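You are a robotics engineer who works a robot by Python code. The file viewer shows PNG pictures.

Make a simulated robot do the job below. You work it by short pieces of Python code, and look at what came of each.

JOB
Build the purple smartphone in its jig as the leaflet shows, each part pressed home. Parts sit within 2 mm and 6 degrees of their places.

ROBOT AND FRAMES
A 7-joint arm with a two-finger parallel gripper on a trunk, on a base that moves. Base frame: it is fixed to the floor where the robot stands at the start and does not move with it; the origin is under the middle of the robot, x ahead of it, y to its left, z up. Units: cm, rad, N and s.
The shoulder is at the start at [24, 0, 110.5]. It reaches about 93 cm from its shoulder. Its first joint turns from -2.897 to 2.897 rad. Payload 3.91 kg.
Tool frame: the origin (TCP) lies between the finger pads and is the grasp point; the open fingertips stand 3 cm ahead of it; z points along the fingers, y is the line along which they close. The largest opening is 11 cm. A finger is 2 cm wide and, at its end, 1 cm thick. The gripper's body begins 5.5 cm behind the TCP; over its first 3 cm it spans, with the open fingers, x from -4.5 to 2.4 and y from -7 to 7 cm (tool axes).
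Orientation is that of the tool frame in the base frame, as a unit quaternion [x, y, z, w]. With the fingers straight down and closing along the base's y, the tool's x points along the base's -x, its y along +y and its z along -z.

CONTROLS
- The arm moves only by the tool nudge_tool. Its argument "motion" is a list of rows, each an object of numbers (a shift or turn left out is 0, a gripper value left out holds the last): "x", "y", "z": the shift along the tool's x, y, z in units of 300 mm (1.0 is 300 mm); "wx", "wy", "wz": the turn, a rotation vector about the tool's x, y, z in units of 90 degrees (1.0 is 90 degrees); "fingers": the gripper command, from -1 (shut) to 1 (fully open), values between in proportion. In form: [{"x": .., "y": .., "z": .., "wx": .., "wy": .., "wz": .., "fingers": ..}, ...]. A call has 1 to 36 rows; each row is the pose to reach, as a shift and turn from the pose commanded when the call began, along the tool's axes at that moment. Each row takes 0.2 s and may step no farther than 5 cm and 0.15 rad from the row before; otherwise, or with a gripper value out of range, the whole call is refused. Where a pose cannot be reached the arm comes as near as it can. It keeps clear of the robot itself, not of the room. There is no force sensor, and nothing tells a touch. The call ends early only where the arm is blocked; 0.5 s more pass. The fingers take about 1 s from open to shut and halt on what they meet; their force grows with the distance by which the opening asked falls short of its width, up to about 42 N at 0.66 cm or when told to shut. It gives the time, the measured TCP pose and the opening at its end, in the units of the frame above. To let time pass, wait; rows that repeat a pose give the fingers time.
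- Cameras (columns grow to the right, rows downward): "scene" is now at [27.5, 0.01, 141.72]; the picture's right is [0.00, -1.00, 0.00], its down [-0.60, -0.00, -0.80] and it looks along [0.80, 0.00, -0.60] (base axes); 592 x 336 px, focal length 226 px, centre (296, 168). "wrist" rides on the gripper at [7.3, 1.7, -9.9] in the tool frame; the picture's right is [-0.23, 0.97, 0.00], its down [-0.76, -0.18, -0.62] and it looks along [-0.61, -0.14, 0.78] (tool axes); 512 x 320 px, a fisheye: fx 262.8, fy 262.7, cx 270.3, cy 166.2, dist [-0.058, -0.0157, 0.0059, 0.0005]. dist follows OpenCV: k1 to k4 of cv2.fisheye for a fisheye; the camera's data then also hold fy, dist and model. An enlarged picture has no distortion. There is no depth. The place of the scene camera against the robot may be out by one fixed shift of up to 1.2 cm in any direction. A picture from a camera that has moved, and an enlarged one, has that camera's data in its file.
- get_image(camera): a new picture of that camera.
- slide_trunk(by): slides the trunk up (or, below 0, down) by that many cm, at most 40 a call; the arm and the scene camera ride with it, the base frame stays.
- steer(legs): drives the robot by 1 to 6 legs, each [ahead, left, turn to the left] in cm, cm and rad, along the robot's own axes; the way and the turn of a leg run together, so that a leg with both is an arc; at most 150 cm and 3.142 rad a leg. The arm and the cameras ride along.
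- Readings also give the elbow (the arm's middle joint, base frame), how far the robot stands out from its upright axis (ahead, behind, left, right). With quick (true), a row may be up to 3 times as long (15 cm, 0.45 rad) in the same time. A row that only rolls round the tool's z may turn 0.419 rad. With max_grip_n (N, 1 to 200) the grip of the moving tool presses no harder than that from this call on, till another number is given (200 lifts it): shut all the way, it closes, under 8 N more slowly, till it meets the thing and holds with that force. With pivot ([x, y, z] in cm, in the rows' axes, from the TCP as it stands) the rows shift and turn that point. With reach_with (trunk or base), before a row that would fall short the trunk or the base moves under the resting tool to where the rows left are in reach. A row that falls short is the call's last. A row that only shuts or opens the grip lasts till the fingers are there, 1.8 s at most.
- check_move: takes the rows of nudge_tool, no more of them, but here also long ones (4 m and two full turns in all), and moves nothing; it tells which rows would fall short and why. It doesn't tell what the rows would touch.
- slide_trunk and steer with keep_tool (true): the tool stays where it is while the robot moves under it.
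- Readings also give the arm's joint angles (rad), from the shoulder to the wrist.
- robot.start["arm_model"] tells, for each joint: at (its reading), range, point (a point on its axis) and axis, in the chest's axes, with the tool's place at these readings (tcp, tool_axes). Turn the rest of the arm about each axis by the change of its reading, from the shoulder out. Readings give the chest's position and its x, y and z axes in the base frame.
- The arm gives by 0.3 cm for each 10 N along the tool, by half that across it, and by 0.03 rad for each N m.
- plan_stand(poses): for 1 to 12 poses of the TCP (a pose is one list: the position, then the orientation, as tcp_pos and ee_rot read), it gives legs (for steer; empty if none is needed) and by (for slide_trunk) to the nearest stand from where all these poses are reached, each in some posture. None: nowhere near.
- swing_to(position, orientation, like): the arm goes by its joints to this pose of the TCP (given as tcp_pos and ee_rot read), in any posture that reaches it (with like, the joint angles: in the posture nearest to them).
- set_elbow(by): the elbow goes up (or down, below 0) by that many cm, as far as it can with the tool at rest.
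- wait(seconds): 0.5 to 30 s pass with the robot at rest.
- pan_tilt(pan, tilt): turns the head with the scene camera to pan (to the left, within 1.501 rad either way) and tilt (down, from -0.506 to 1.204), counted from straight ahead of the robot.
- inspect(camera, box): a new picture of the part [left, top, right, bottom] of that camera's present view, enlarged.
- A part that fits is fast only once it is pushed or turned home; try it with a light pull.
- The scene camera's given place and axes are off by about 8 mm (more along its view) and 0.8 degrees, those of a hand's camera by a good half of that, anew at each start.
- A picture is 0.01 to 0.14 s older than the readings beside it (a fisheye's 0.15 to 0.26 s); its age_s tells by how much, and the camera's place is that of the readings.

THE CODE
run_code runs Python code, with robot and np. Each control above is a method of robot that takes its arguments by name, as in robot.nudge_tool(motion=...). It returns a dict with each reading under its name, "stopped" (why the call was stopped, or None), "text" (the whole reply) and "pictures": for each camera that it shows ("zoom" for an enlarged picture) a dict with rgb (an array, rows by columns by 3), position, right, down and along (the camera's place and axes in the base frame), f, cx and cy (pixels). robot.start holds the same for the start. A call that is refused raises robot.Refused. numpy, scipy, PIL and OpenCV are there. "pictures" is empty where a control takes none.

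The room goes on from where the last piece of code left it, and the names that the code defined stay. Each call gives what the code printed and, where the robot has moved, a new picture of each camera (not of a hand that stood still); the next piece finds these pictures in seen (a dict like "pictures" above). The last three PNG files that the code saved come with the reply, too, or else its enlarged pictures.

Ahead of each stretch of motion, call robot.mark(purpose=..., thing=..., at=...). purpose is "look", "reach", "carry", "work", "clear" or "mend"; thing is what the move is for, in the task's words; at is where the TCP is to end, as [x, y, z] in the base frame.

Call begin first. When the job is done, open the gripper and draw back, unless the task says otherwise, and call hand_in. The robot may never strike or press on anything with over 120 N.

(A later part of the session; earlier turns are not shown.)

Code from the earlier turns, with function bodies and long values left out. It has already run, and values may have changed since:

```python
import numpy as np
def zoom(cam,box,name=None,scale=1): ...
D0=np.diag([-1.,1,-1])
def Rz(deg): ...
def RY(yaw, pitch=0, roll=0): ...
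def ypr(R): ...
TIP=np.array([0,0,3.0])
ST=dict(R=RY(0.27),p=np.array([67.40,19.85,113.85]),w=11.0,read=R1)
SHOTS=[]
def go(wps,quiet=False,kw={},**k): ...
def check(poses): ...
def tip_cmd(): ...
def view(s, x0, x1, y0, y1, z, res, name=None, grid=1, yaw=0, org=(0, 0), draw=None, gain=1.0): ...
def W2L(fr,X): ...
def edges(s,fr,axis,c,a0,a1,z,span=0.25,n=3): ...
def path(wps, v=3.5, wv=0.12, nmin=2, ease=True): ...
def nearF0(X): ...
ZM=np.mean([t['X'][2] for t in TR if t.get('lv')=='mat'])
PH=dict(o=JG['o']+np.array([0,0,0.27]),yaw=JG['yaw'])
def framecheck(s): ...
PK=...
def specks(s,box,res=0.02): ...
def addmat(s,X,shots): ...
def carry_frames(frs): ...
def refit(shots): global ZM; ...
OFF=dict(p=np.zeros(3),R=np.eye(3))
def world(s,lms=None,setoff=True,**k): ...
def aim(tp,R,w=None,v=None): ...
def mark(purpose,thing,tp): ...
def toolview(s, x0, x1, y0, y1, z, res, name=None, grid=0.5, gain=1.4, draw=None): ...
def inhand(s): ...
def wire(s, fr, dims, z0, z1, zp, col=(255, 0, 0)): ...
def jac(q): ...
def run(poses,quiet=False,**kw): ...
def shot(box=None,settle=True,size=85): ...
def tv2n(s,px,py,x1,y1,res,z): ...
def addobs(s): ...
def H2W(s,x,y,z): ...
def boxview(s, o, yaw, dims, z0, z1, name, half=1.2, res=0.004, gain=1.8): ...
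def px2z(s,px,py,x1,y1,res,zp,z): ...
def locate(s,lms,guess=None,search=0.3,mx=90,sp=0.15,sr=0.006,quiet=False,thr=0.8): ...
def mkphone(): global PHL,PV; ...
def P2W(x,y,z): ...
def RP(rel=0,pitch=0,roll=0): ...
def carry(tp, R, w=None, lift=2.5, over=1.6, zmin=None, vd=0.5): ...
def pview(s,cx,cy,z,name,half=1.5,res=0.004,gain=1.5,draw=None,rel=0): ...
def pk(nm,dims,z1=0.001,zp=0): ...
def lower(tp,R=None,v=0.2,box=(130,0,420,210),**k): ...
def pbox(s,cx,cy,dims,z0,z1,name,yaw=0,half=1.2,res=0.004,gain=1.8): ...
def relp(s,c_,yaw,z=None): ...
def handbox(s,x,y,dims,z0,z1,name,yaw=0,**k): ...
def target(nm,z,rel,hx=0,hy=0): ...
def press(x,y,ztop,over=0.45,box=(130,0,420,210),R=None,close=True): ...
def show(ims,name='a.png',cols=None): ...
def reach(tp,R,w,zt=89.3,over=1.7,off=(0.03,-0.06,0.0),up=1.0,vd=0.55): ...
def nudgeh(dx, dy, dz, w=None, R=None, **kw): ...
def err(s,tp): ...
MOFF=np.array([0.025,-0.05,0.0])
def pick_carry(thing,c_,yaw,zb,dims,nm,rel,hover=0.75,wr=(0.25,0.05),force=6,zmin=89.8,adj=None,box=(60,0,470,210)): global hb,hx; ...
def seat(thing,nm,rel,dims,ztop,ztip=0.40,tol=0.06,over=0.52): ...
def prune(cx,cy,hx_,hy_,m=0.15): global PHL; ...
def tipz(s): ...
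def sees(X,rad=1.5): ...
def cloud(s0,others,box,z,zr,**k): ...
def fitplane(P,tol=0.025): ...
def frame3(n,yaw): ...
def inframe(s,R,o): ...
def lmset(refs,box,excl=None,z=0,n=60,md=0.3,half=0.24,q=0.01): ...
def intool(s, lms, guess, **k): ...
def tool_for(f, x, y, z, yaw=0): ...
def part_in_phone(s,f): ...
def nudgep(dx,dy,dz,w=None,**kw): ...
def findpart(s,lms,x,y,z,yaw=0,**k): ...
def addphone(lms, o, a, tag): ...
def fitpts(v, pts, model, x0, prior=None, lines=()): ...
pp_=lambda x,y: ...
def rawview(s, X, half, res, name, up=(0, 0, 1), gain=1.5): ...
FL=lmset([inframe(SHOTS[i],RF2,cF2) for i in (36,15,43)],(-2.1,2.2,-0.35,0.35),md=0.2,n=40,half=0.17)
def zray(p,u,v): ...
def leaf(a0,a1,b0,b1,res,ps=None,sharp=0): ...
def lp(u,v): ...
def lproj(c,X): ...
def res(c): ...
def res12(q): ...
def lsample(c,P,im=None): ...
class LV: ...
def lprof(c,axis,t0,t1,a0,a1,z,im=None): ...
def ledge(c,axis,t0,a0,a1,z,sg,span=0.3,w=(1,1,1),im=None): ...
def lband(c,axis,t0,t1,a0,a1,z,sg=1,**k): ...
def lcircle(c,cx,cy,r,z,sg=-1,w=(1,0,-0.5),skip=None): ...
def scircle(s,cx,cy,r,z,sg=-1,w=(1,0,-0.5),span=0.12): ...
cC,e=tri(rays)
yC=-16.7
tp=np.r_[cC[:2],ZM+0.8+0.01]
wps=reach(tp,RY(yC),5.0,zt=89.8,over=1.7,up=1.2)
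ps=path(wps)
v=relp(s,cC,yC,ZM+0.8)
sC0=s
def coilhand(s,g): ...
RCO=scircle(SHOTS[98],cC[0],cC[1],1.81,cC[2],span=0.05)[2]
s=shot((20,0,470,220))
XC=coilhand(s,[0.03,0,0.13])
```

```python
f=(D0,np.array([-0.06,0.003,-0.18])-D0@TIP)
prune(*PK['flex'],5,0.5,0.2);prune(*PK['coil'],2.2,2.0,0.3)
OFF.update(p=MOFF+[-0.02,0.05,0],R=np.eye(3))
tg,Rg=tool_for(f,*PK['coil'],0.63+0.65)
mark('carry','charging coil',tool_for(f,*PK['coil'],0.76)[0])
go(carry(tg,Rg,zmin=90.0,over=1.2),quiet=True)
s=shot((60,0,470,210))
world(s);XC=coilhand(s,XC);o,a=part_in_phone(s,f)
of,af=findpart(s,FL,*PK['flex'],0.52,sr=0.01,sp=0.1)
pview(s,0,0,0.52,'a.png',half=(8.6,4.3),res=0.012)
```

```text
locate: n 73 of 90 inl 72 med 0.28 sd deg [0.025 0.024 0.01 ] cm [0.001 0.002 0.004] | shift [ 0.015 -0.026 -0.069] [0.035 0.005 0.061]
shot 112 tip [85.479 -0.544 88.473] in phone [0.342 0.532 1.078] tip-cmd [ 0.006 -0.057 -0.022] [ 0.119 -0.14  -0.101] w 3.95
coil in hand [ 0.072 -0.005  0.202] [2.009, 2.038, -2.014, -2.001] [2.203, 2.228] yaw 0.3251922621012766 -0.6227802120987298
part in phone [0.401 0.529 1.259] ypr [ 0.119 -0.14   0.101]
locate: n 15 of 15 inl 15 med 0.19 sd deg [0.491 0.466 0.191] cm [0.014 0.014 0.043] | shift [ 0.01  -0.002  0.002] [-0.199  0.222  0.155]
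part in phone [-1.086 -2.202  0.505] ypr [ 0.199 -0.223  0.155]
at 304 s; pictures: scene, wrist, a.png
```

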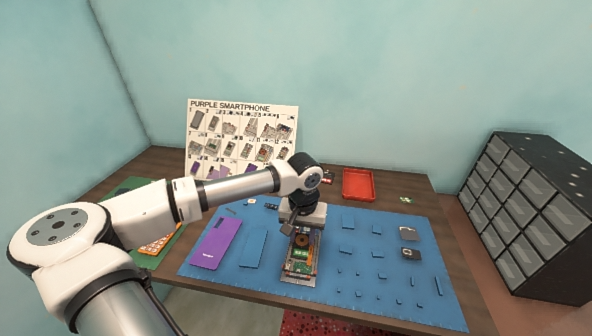

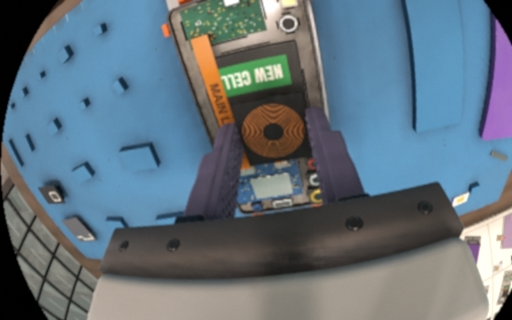

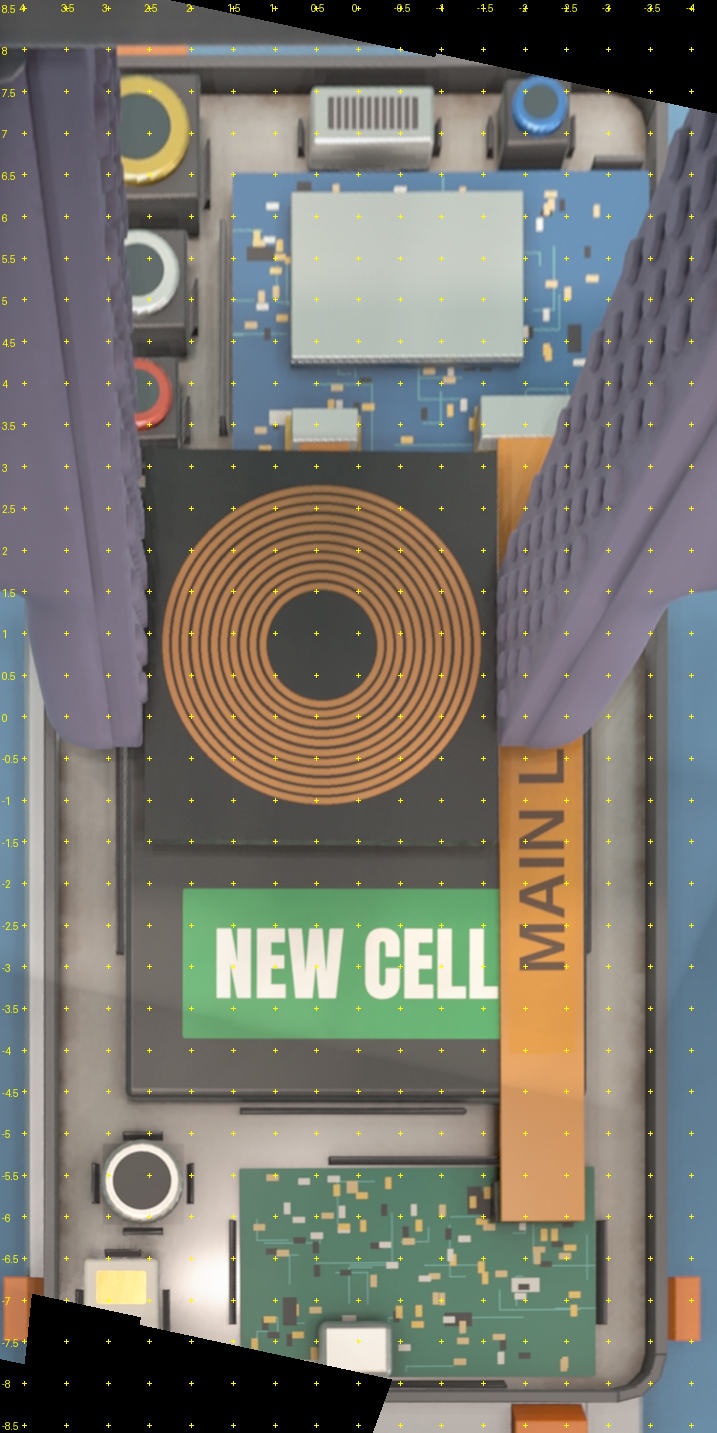

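```python
addphone(FL,np.array([-1.086,-2.202,0.508]),np.array([0.15,0,0]),'flex')
OFF['p']=0.8*OFF['p']+0.2*MOFF
tg,Rg=tool_for(f,*PK['coil'],0.78)
s=lower(tg,Rg,v=0.15);o,a=part_in_phone(s,f)
```

```text
shot 113 tip [85.483 -0.451 88.024] in phone [0.328 0.624 0.629] tip-cmd [ 0.015 -0.02   0.012] [ 0.258 -0.266 -0.244] w 3.95
part in phone [0.388 0.621 0.809] ypr [ 0.139 -0.126  0.142]
at 306 s; pictures: scene, wrist, 2146_zoom.png, 2147_zoom.png, 2148_zoom.png
```

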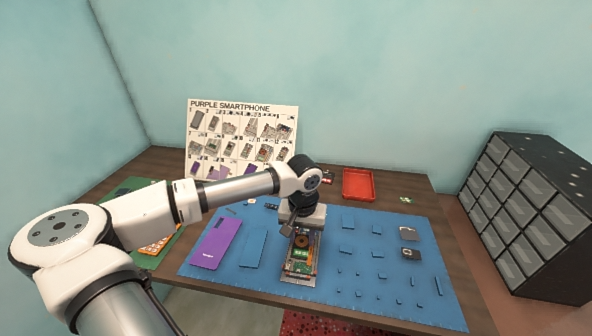

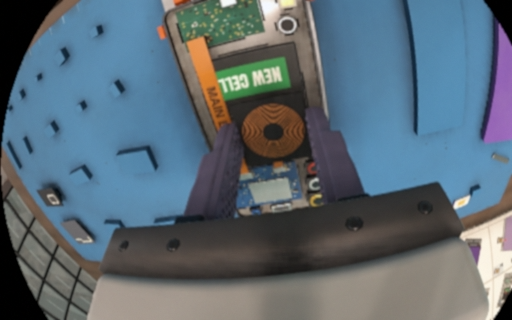

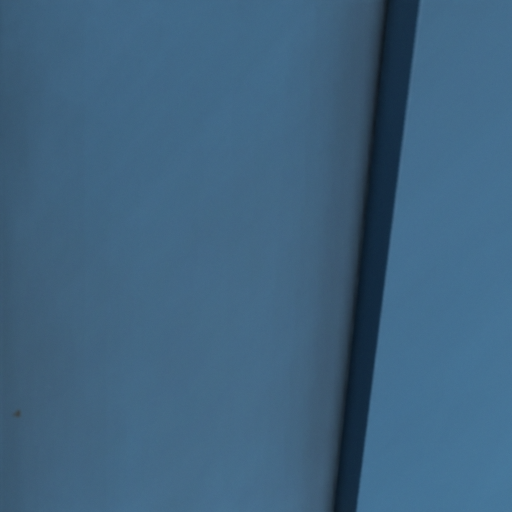

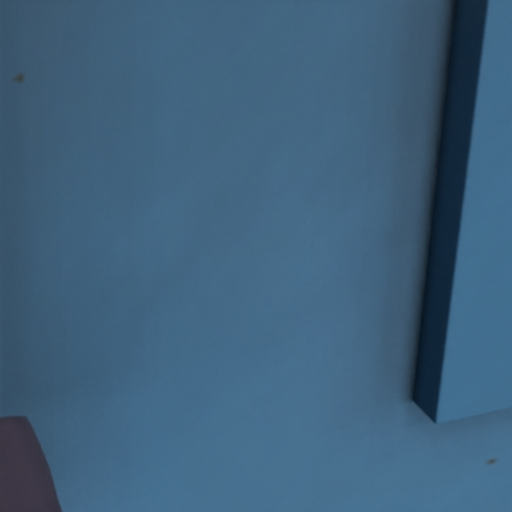

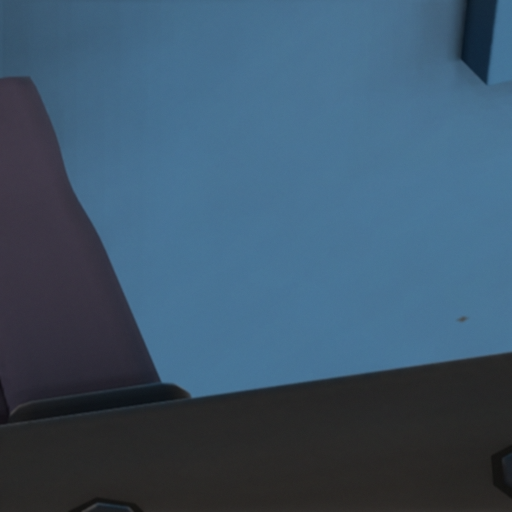

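```python
nudgep(0,-0.02,-0.03,4.45)
mark('work','charging coil (press home)',P2W(*PK['coil'],0.68))
go([(tip_cmd()+[0,0,0.55],ST['R'],None,0.3)],quiet=True)
s=shot((130,0,420,210));world(s,setoff=False,quiet=True)
def coilphone(s,z=0.65):
    h=inframe(s,Rz(PH['yaw']),P2W(0,0,0));q=np.array(PK['coil'])
    for it in range(3):
        a_=scircle(h,q[0],q[1],0.63,z,sg=1,span=0.2 if it==0 else 0.05);b_=scircle(h,a_[0],a_[1],1.81,z,span=0.05);q=b_[:2]
        o_=h.cam()[1];k=RCO/b_[2];X=o_+(np.r_[q,z]-o_)*k;q=X[:2];z=X[2]
    print('coil in phone',X);return X
X=coilphone(s)
pbox(s,*PK['coil'],(4.4,4.0),X[2]-0.15,X[2],'a.png',half=3.4,res=0.009)
```

```text
shot 114 tip [85.484 -0.462 88.485] in phone [0.331 0.614 1.09 ] tip-cmd [ 0.019 -0.011 -0.047] [ 0.255 -0.196 -0.186] w 4.44
coil in phone [0.384 0.622 0.75 ]
at 308 s; pictures: scene, wrist, a.png
```

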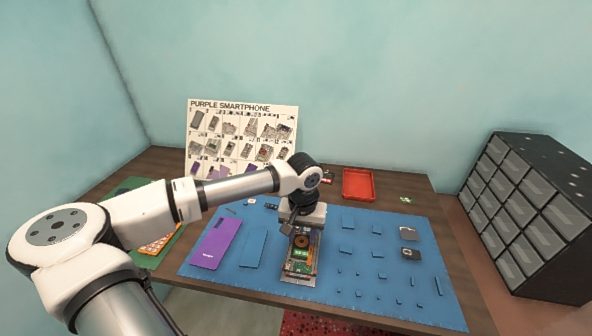

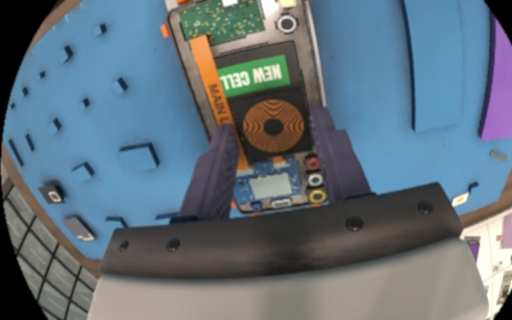

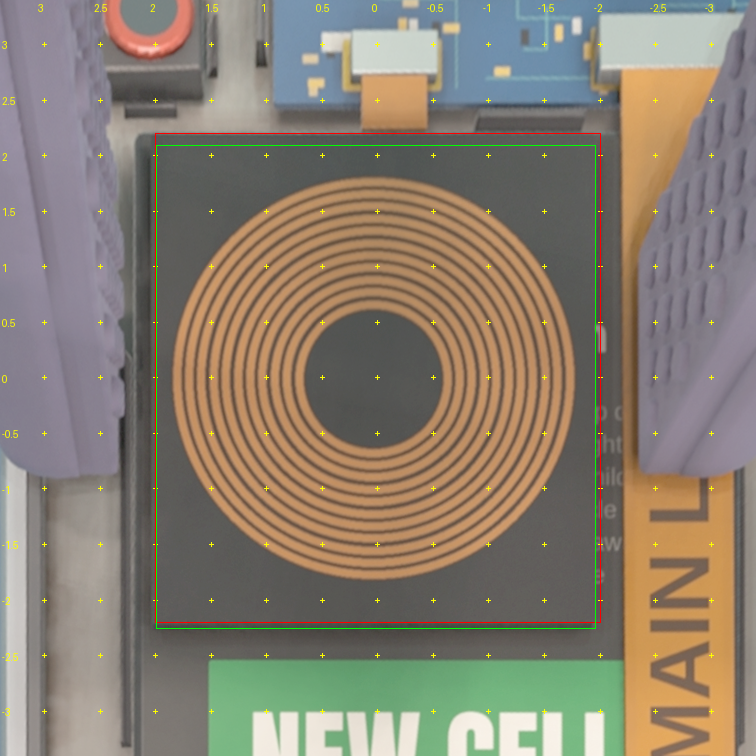

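```python
OFF['p']=np.array([0.015,-0.02,0.0])
s=press(PK['coil'][0],0.6,0.62,over=0.55)
pbox(s,*PK['coil'],(4.4,4.0),0.48,0.62,'a.png',half=3.4,res=0.009)
for t in sees(np.array([99.5,22.3,ZM]),2.0): print(t)
```

```text
shot 115 tip [85.473 -0.455 88.092] in phone [0.319 0.619 0.698] tip-cmd [-0.051  0.011  0.528] [ 0.237 -0.445 -0.274] w 0.05
(61, 4, 18.0, [0.46, 0.47, -0.75])
(62, 4, 18.0, [0.46, 0.47, -0.75])
at 313 s; pictures: scene, wrist, a.png
```

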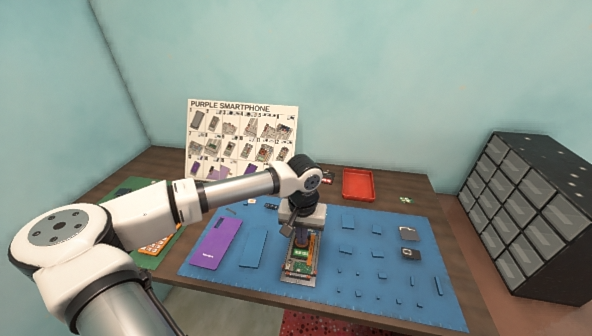

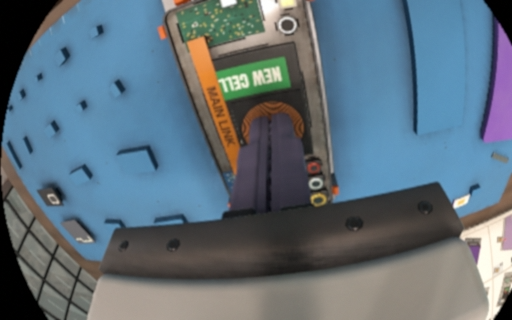

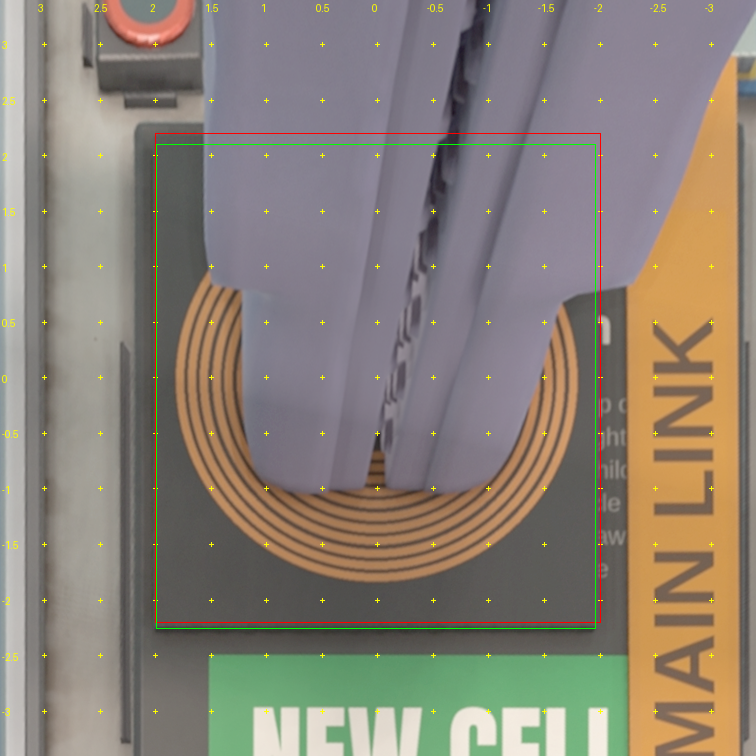

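```python
view(SHOTS[61],95,106,13,26,ZM+0.05,0.012,'a.png',gain=1.3)
rawview(SHOTS[61],np.array([99.5,22.3,ZM]),(3,2.2),0.005,'b.png')
pz=zoom('scene',[215,195,275,229],'c.png',scale=2)
```

```text
at 313 s; pictures: a.png, b.png, c.png
```

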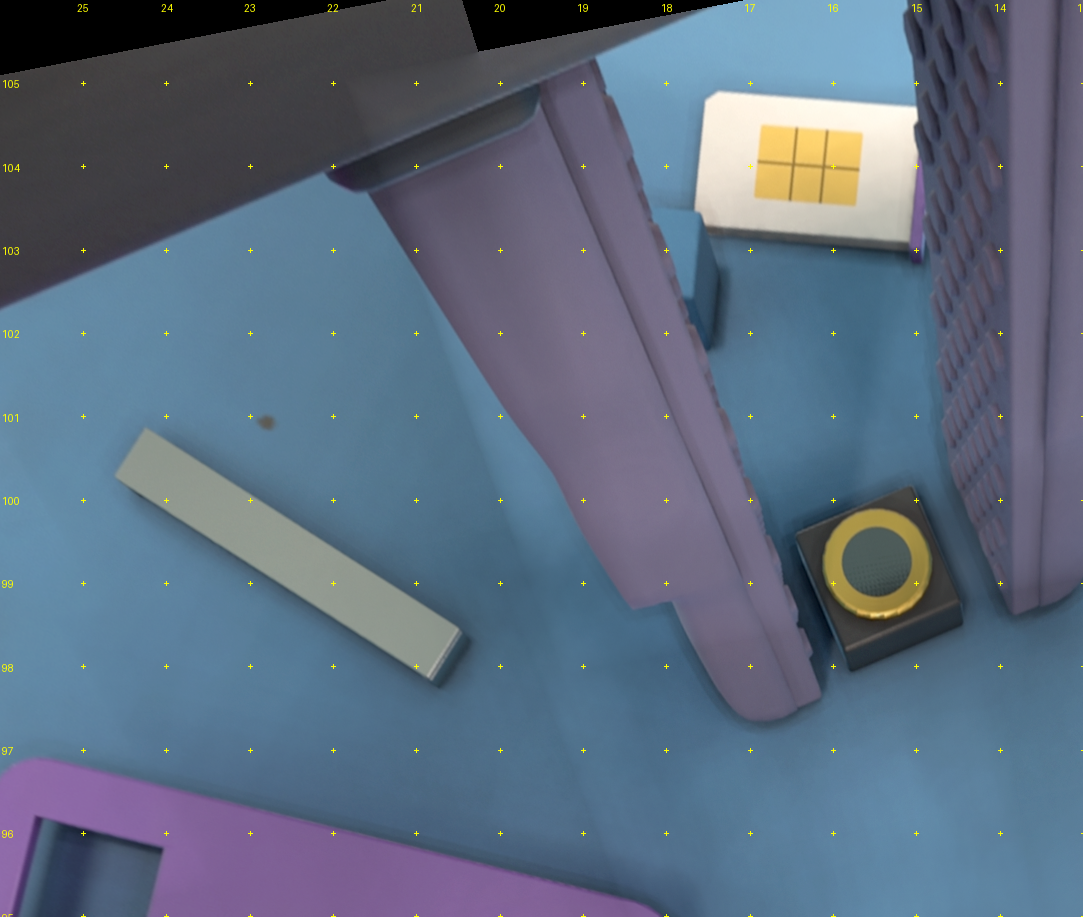

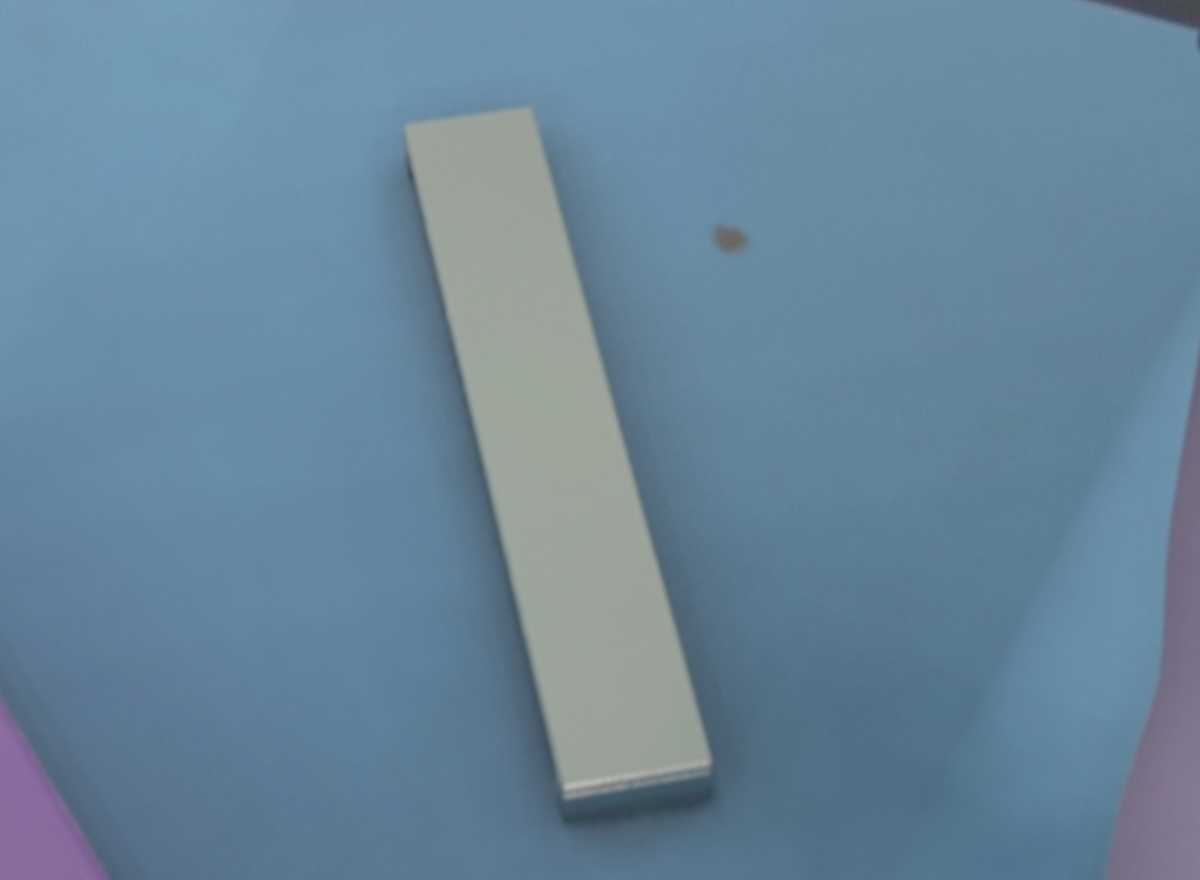

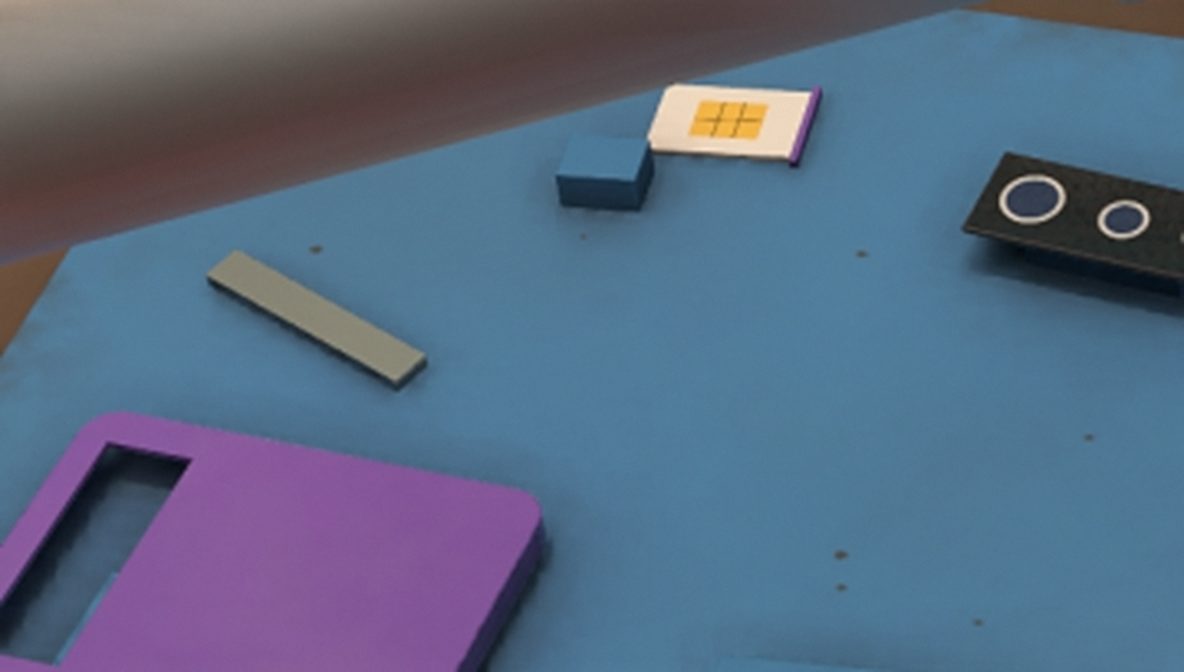

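```python
s_=SHOTS[61]
for zt_ in (0.28,):
    o_=s_.cam()[1];C=np.array([[100.86,24.25],[100.29,24.63],[97.85,20.83],[98.43,20.46]]);C=np.c_[C,np.full(4,ZM+0.05)]
    C=o_+(C-o_)*((ZM+zt_-o_[2])/(C[:,2]-o_[2]))[:,None];cK=C.mean(0);d=C[0]+C[1]-C[2]-C[3];yK=np.degrees(np.arctan2(d[1],d[0]))-90
    print(cK,yK,np.linalg.norm(d)/2,np.linalg.norm(C[0]-C[1]),np.linalg.norm(C[2]-C[3]))
boxview(s_,cK,yK,(0.68,4.45),ZM,cK[2],'a.png',half=(1.2,2.8),res=0.005)
print(s.read['joint angles'])
for y_ in (yK,yK+180):
    wps=reach(np.r_[cK[:2],ZM+0.1],RY(y_),5.3,zt=90.2);ps=path(wps);print(len(ps));check(ps)
```

```text
[99.22  22.394 85.4  ] -32.68559971821284 4.432257170116125 0.6733923650706436 0.6762560495407989
[-1.037, 1.705, 1.616, 2.117, 1.482, 1.463, 2.26]
15
would fall short: row 9, 10, 11, 12, 13, 14, 15 (row 9: joint 7 at its end (1 is at the shoulder); short by 3.8 cm and 0.035 rad; another posture of the arm reaches the last pose; with reach_with the robot looks for a place from which the rows are in reach)
30
every row is in reach
at 313 s; pictures: scene, wrist, a.png
```

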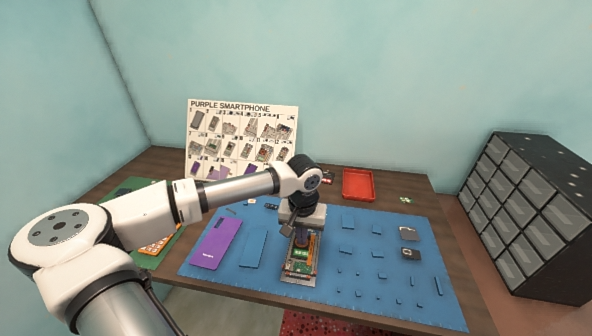

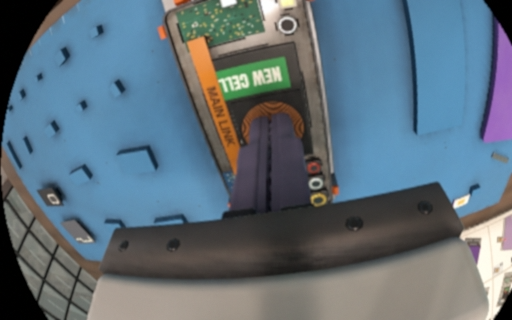

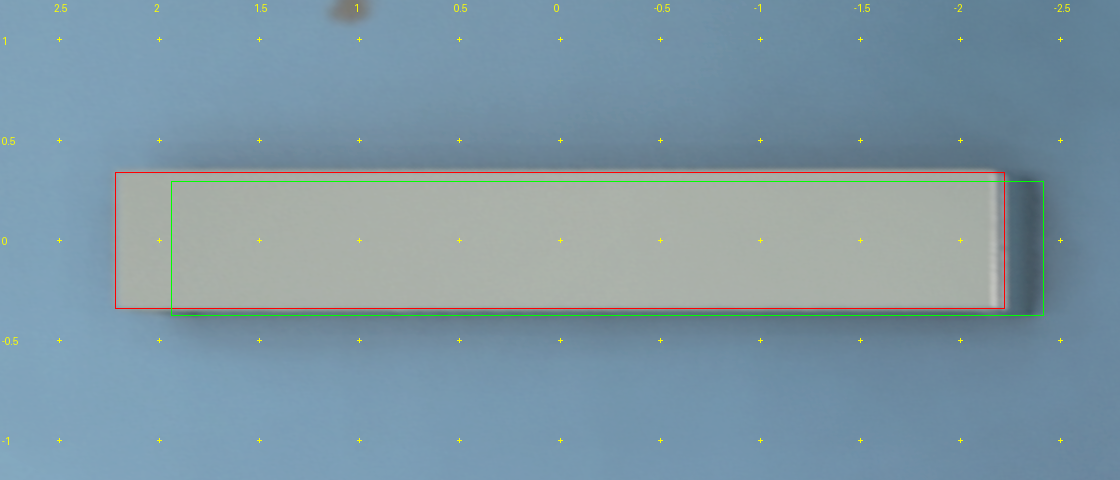

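```python
yKh=yK+180
tp=np.r_[cK[:2],ZM+0.16]
wps=reach(tp,RY(yKh),5.3,zt=90.2,off=(0.02,-0.02,0));ps=path(wps,wv=0.14)
mark('reach','grey bracket strip',tp)
run(ps,quiet=True)
s=shot((20,0,490,220));world(s);v=relp(s,cK,yKh,ZM);sK0=s
handbox(s,-v[0],-v[1],(0.69,4.45),-v[2],0.28-v[2],'a.png',half=(1.6,3.4),res=0.006)
print(s.read['joint angles'])
```

```text
locate: n 6 of 6 inl 6 med 0.21 sd deg [0.068 0.067 0.037] cm [0.009 0.004 0.018] | shift [ 0.021 -0.018 -0.002] [-0.033 -0.01  -0.007]
shot 116 tip [99.282 22.411 85.305] in phone [ 9.633 25.654 -2.089] tip-cmd [ 0.082 -0.003  0.026] [-0.056  0.013 -0.058] w 5.35
tip rel part [-0.043 -0.048  0.186] ypr [-0.056  0.013 -0.058]
[-1.058, 1.724, 1.799, 1.4, 1.374, 1.377, 0.272]
at 319 s; pictures: scene, wrist, a.png
```

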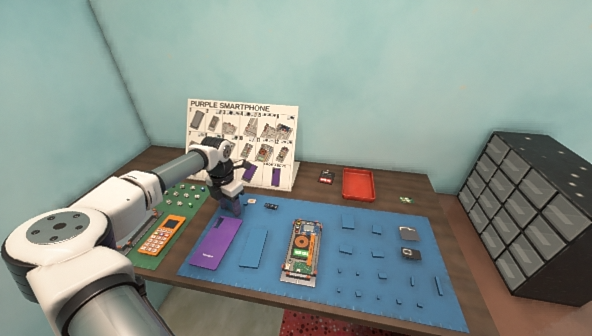

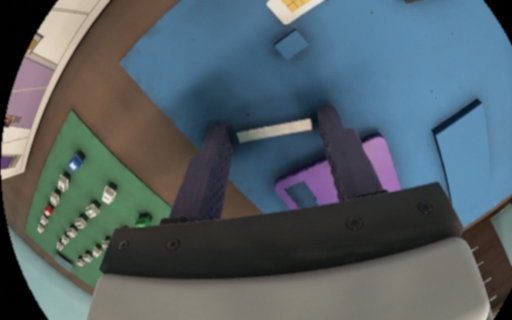

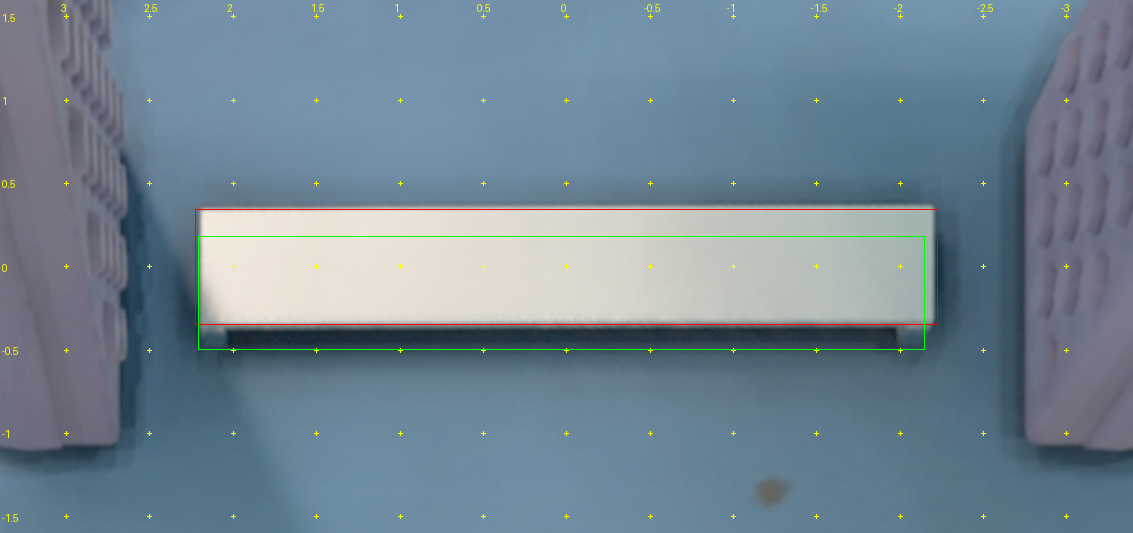

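```python
nudgeh(0,0.04,-0.03,0,max_grip_n=6,quiet=True)
s=shot((20,0,490,220));world(s);v=relp(s,cK,yKh,ZM);sK1=s
hK=np.array([-v[0],0,0.28-v[2]])
def brkhand(s,g):
    h=inhand(s);fr=dict(o=np.r_[g[:2],0],yaw=0)
    e=[edges(h,fr,'x',0.35,a0,a0+0.8,g[2],span=0.15,n=1)[0][0] for a0 in(-1.7,0.9)];e2=[edges(h,fr,'x',-0.35,a0,a0+0.8,g[2],span=0.15,n=1)[0][0] for a0 in(-1.7,0.9)]
    print(e,e2,'yaw',-np.degrees((e[1]-e[0])/2.6),-np.degrees((e2[1]-e2[0])/2.6))
brkhand(s,hK)
handbox(s,hK[0],0,(0.7,4.4),hK[2]-0.28,hK[2],'a.png',half=(1.6,3.4),res=0.006)
```

```text
locate: n 6 of 6 inl 6 med 0.32 sd deg [0.068 0.068 0.043] cm [0.01  0.005 0.019] | shift [-0.02   0.014  0.032] [-0.062 -0.011 -0.044]
shot 117 tip [99.288 22.297 85.317] in phone [ 9.66  25.544 -2.078] tip-cmd [ 0.11  -0.083  0.068] [-0.081 -0.017 -0.081] w 4.37
tip rel part [-0.11   0.045  0.198] ypr [-0.081 -0.017 -0.081]
[0.375, 0.391] [-0.335, -0.307] yaw -0.3525894123881992 -0.6170314716793487
at 322 s; pictures: scene, wrist, a.png
```

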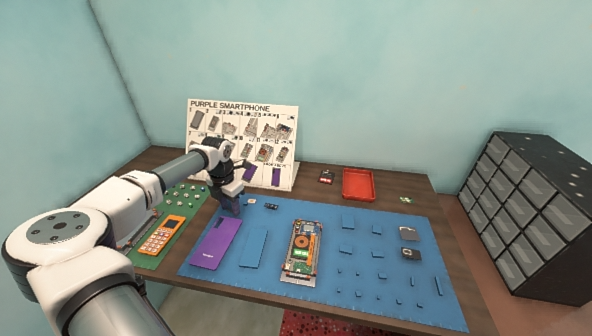

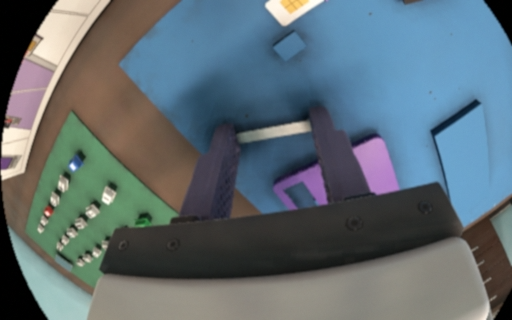

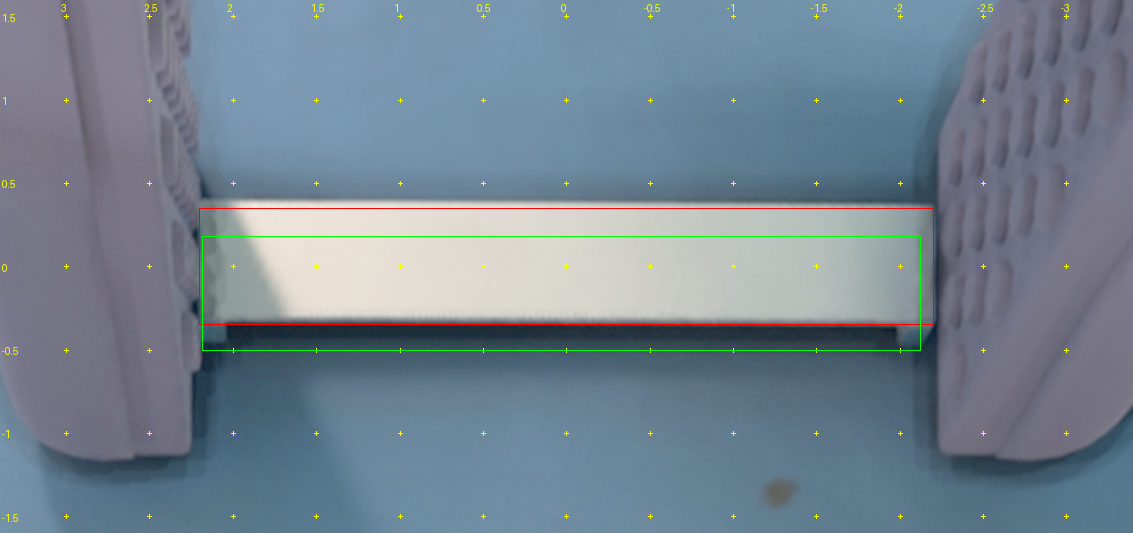

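```python
def fhand(x,y,z,yaw):
    # tool pose in the part's axes from the part's origin (x,y,z) and yaw in hand axes
    Rl=Rz(-yaw)@D0;return Rl,-Rz(-yaw)@np.array([x,y,z])-Rl@TIP
f=fhand(0.143,0,0.085,-0.45+180)
OFF.update(p=MOFF+[0,0.0,0],R=np.eye(3))
tg,Rg=tool_for(f,*PK['brk'],0.57+0.65);print(ypr(Rg),W2L(PH,tg))
mark('carry','grey bracket strip',tool_for(f,*PK['brk'],0.68)[0])
go(carry(tg,Rg,zmin=90.0,over=1.2),quiet=True)
s=shot((60,0,470,210))
world(s);o,a=part_in_phone(s,f);brkhand(s,[0.143,0,0.085])
handbox(s,0.143,0,(0.7,4.4),0.085-0.28,0.085,'t0.png',half=(1.6,3.4),res=0.008)
pview(s,4,0,0.5,'t1.png',half=(4.6,4.3),res=0.01);show(['t0.png','t1.png'])
```

```text
[169.729   0.     -0.   ] [ 3.783 -1.044  1.135]
locate: n 43 of 54 inl 43 med 0.30 sd deg [0.029 0.036 0.016] cm [0.003 0.002 0.005] | shift [ 0.036 -0.079  0.022] [ 0.111 -0.027 -0.104]
shot 118 tip [88.58  -2.771 88.459] in phone [ 3.803 -1.079  1.065] tip-cmd [ 0.038 -0.088 -0.07 ] [-0.139  0.06  -0.248] w 4.37
part in phone [ 3.66  -1.079  1.15 ] ypr [-0.139 -0.062 -0.248]
[0.338, 0.345] [-0.345, -0.369] yaw -0.15425786791983592 0.5288841185822988
at 326 s; pictures: scene, wrist, a.png
```

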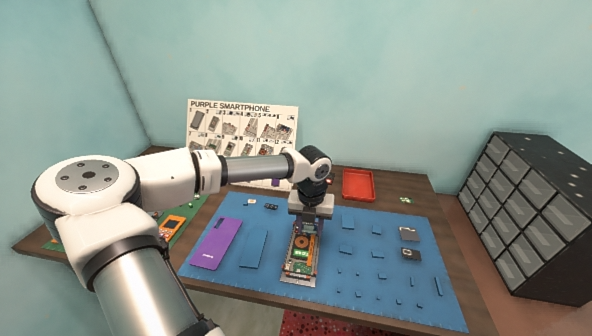

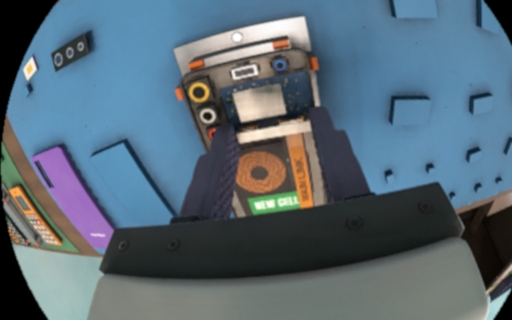

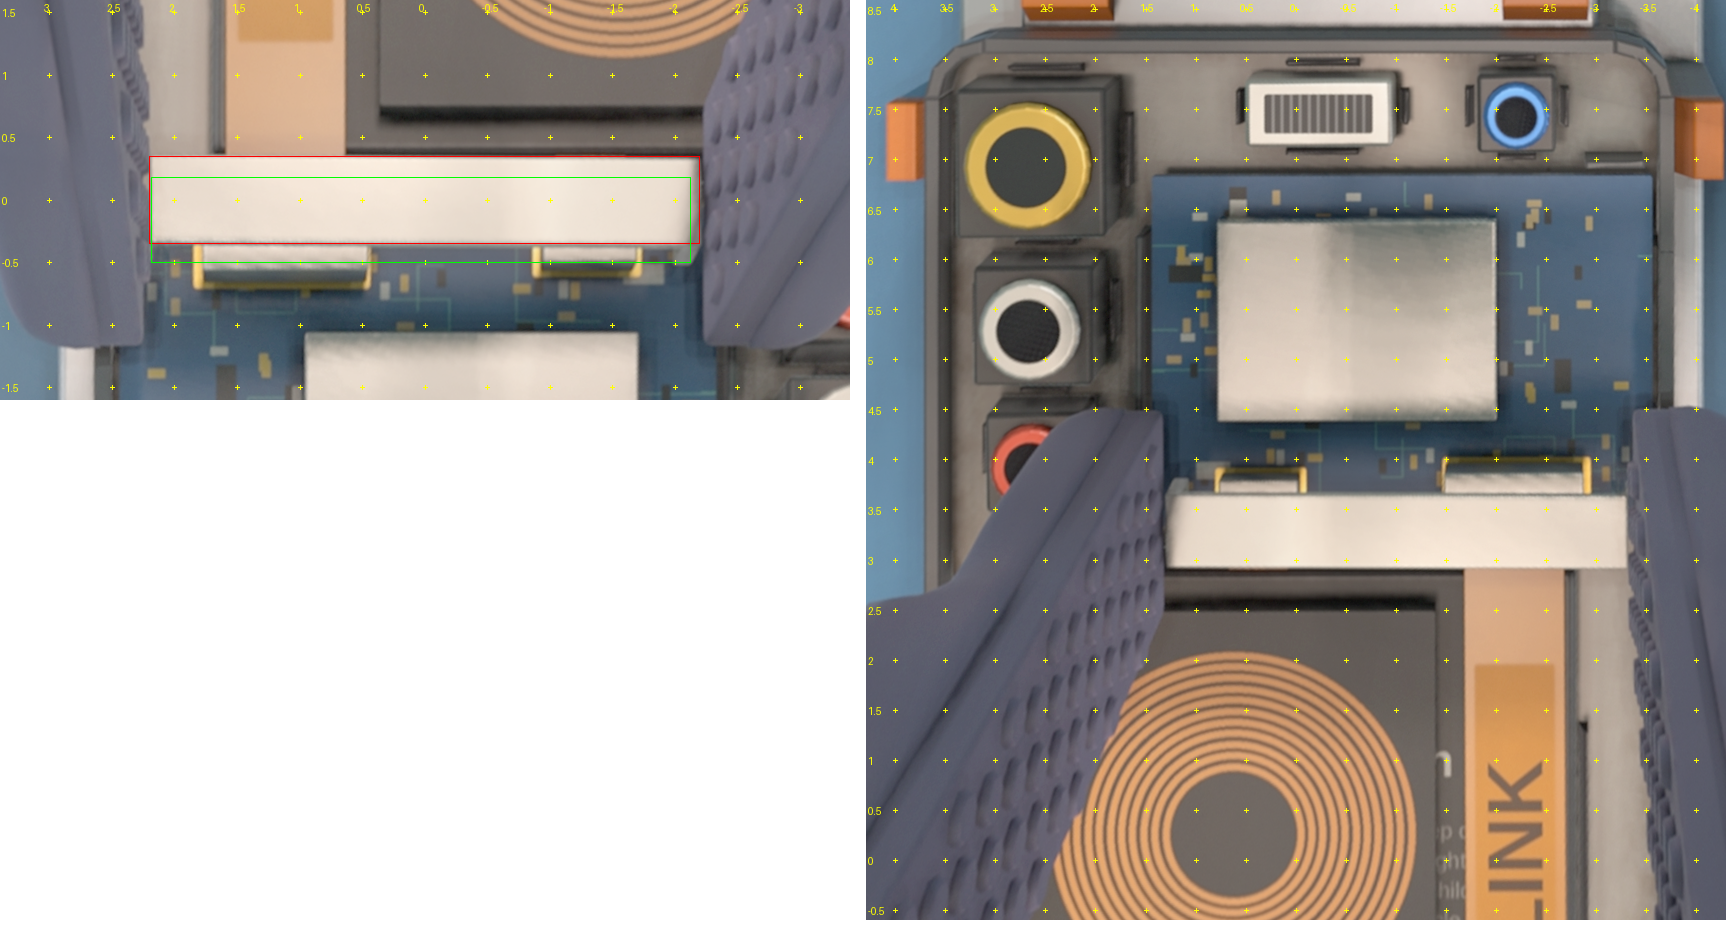

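```python
X=coilphone(s,0.63)
PK['brk']=(3.62,-1.045)
OFF['p']=0.7*OFF['p']+0.3*MOFF;OFF['R']=np.eye(3)
tg,Rg=tool_for(f,*PK['brk'],0.665)
s=lower(tg,Rg,v=0.15);o,a=part_in_phone(s,f)
pbox(s,*PK['brk'],(0.7,4.4),o[2]-0.28,o[2],'a.png',half=(1.6,3.4),res=0.006)
```

```text
coil in phone [0.36  0.597 0.627]
shot 119 tip [88.559 -2.7   87.998] in phone [ 3.768 -1.014  0.603] tip-cmd [ 0.045 -0.048 -0.026] [-0.115  0.142 -0.273] w 4.37
part in phone [ 3.625 -1.014  0.688] ypr [-0.115 -0.144 -0.272]
at 328 s; pictures: scene, wrist, a.png
```

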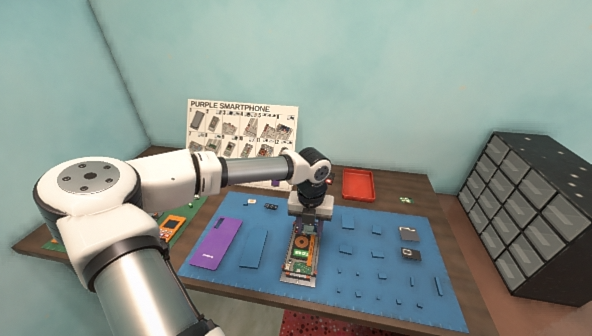

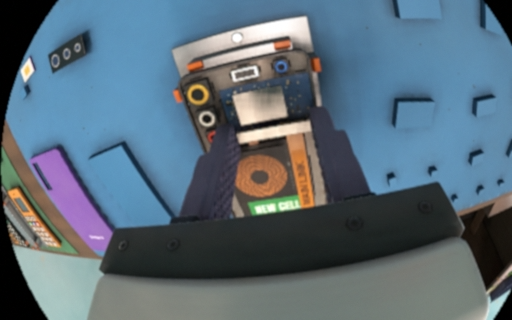

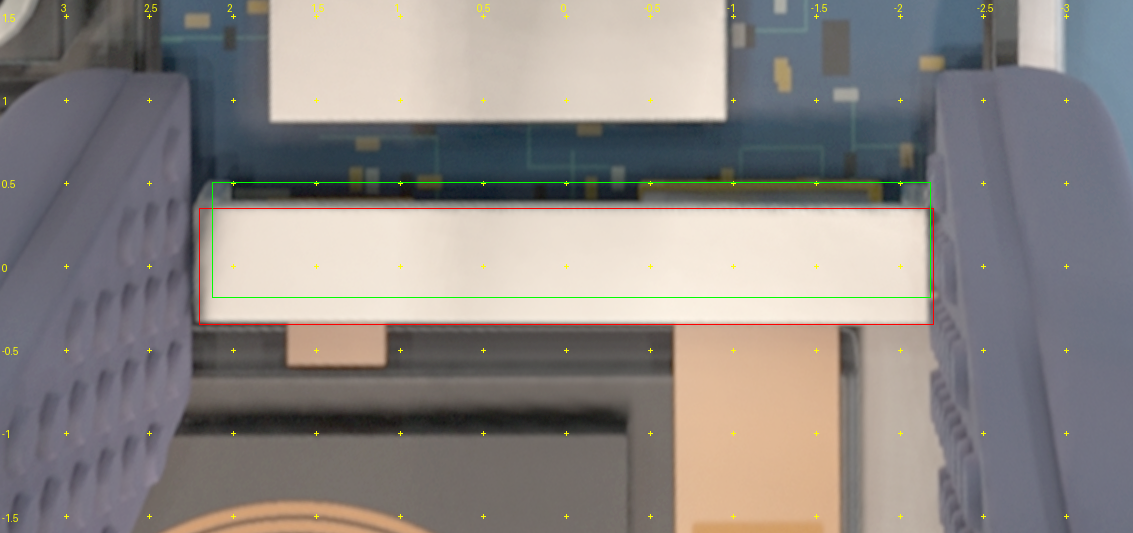

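```python
nudgep(0,-0.015,-0.03,4.8)
mark('work','grey bracket strip (press home)',P2W(3.75,-1.045,0.62))
go([(tip_cmd()+[0,0,0.5],ST['R'],None,0.3)],quiet=True)
s=shot((130,0,420,210));world(s,setoff=False,quiet=True);sK2=s
pbox(s,*PK['brk'],(0.7,4.4),0.66-0.28,0.66,'a.png',half=(1.6,3.4),res=0.006)
```

```text
shot 120 tip [88.564 -2.703 88.531] in phone [ 3.774 -1.015  1.136] tip-cmd [ 0.053 -0.036  0.037] [-0.124  0.068  0.245] w 4.72
at 331 s; pictures: scene, wrist, a.png
```

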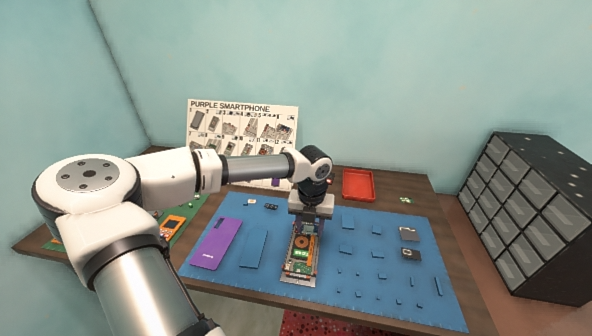

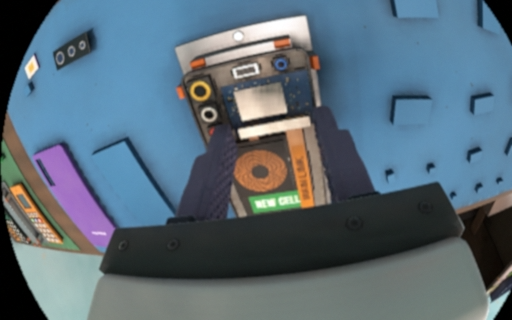

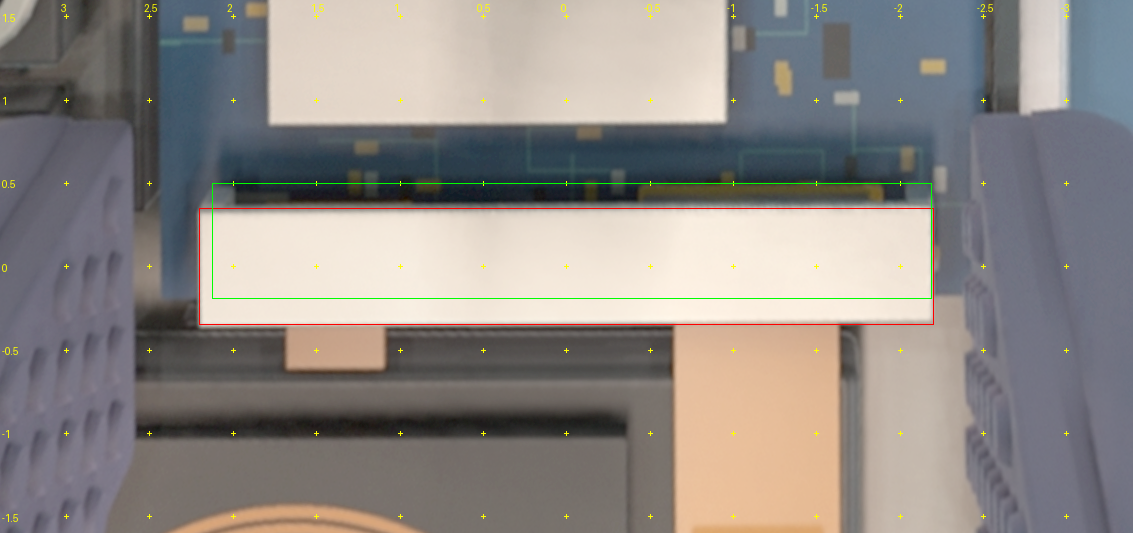

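```python
OFF['p']=np.array([0.045,-0.04,0.0])
s=press(3.74,-1.045,0.56,over=0.55)
pbox(s,*PK['brk'],(0.7,4.4),0.56-0.28,0.56,'a.png',half=(1.6,3.4),res=0.006)
print('speaker');[print(t) for t in sees(np.array([83,-30.3,ZM+0.9]),1.6)]
print('antenna');[print(t) for t in sees(np.array([90,-32,ZM+0.9]),1.8)]
```

```text
shot 121 tip [88.527 -2.695 88.053] in phone [ 3.736 -1.015  0.658] tip-cmd [ 0.047 -0.01   0.548] [-0.199 -0.019  0.21 ] w 0.0
speaker
(0, 5, 68.4, [0.34, -0.76, -0.56])
(1, 5, 49.8, [0.15, -0.86, -0.49])
(15, 5, 21.8, [0.46, -0.56, -0.69])
(19, 5, 18.6, [0.66, -0.32, -0.68])
(99, 5, 22.8, [-0.18, -0.78, -0.59])
(104, 5, 19.1, [0.6, -0.47, -0.64])
(105, 5, 19.1, [0.6, -0.47, -0.64])
(106, 4, 35.0, [0.2, -0.87, -0.45])
(110, 5, 17.3, [-0.09, -0.63, -0.77])
antenna
(0, 5, 72.3, [0.42, -0.74, -0.53])
(1, 5, 52.7, [0.27, -0.85, -0.46])
(15, 5, 26.6, [0.64, -0.52, -0.57])
(98, 5, 24.0, [0.12, -0.82, -0.57])
(99, 5, 24.0, [0.12, -0.82, -0.57])
at 337 s; pictures: scene, wrist, a.png
```

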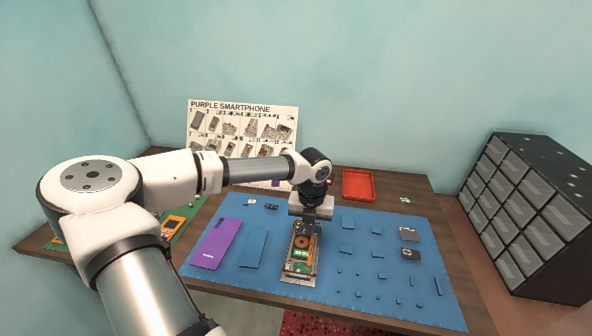

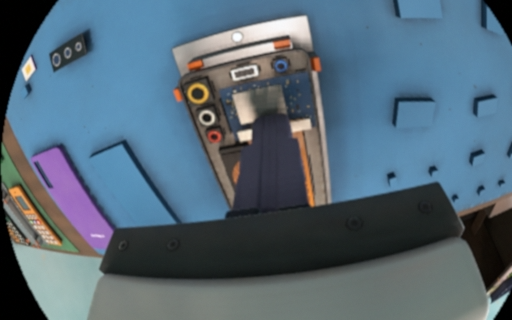

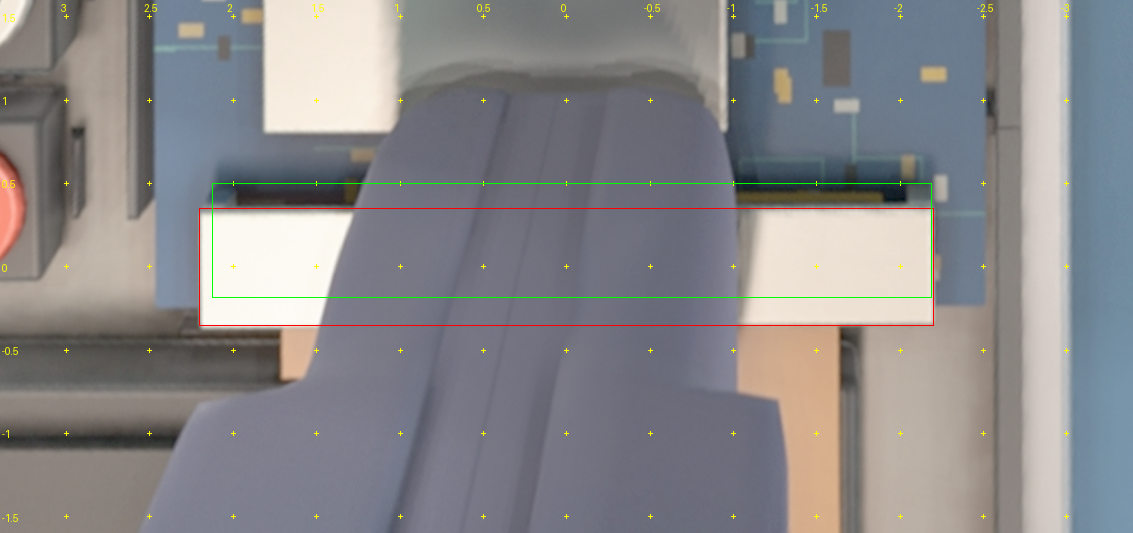

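```python
XS=np.array([82.8,-30.0,ZM+1.1]);XA=np.array([89.8,-31.6,ZM+1.1])
for k,i in enumerate((15,19,99,104,110,106)): rawview(SHOTS[i],XS,(3.1,2.2),0.01,'t%d.png'%k,gain=2.2)
show(['t%d.png'%k for k in range(6)],'a.png',cols=3)
for k,i in enumerate((15,98,110,104,106,1)): rawview(SHOTS[i],XA,(3.6,2.8),0.0115,'t%d.png'%k,gain=2.2)
show(['t%d.png'%k for k in range(6)],'b.png',cols=3)
pz=zoom('scene',[385,222,445,266],'c.png',scale=2.5)
```

```text
at 337 s; pictures: a.png, b.png, c.png
```

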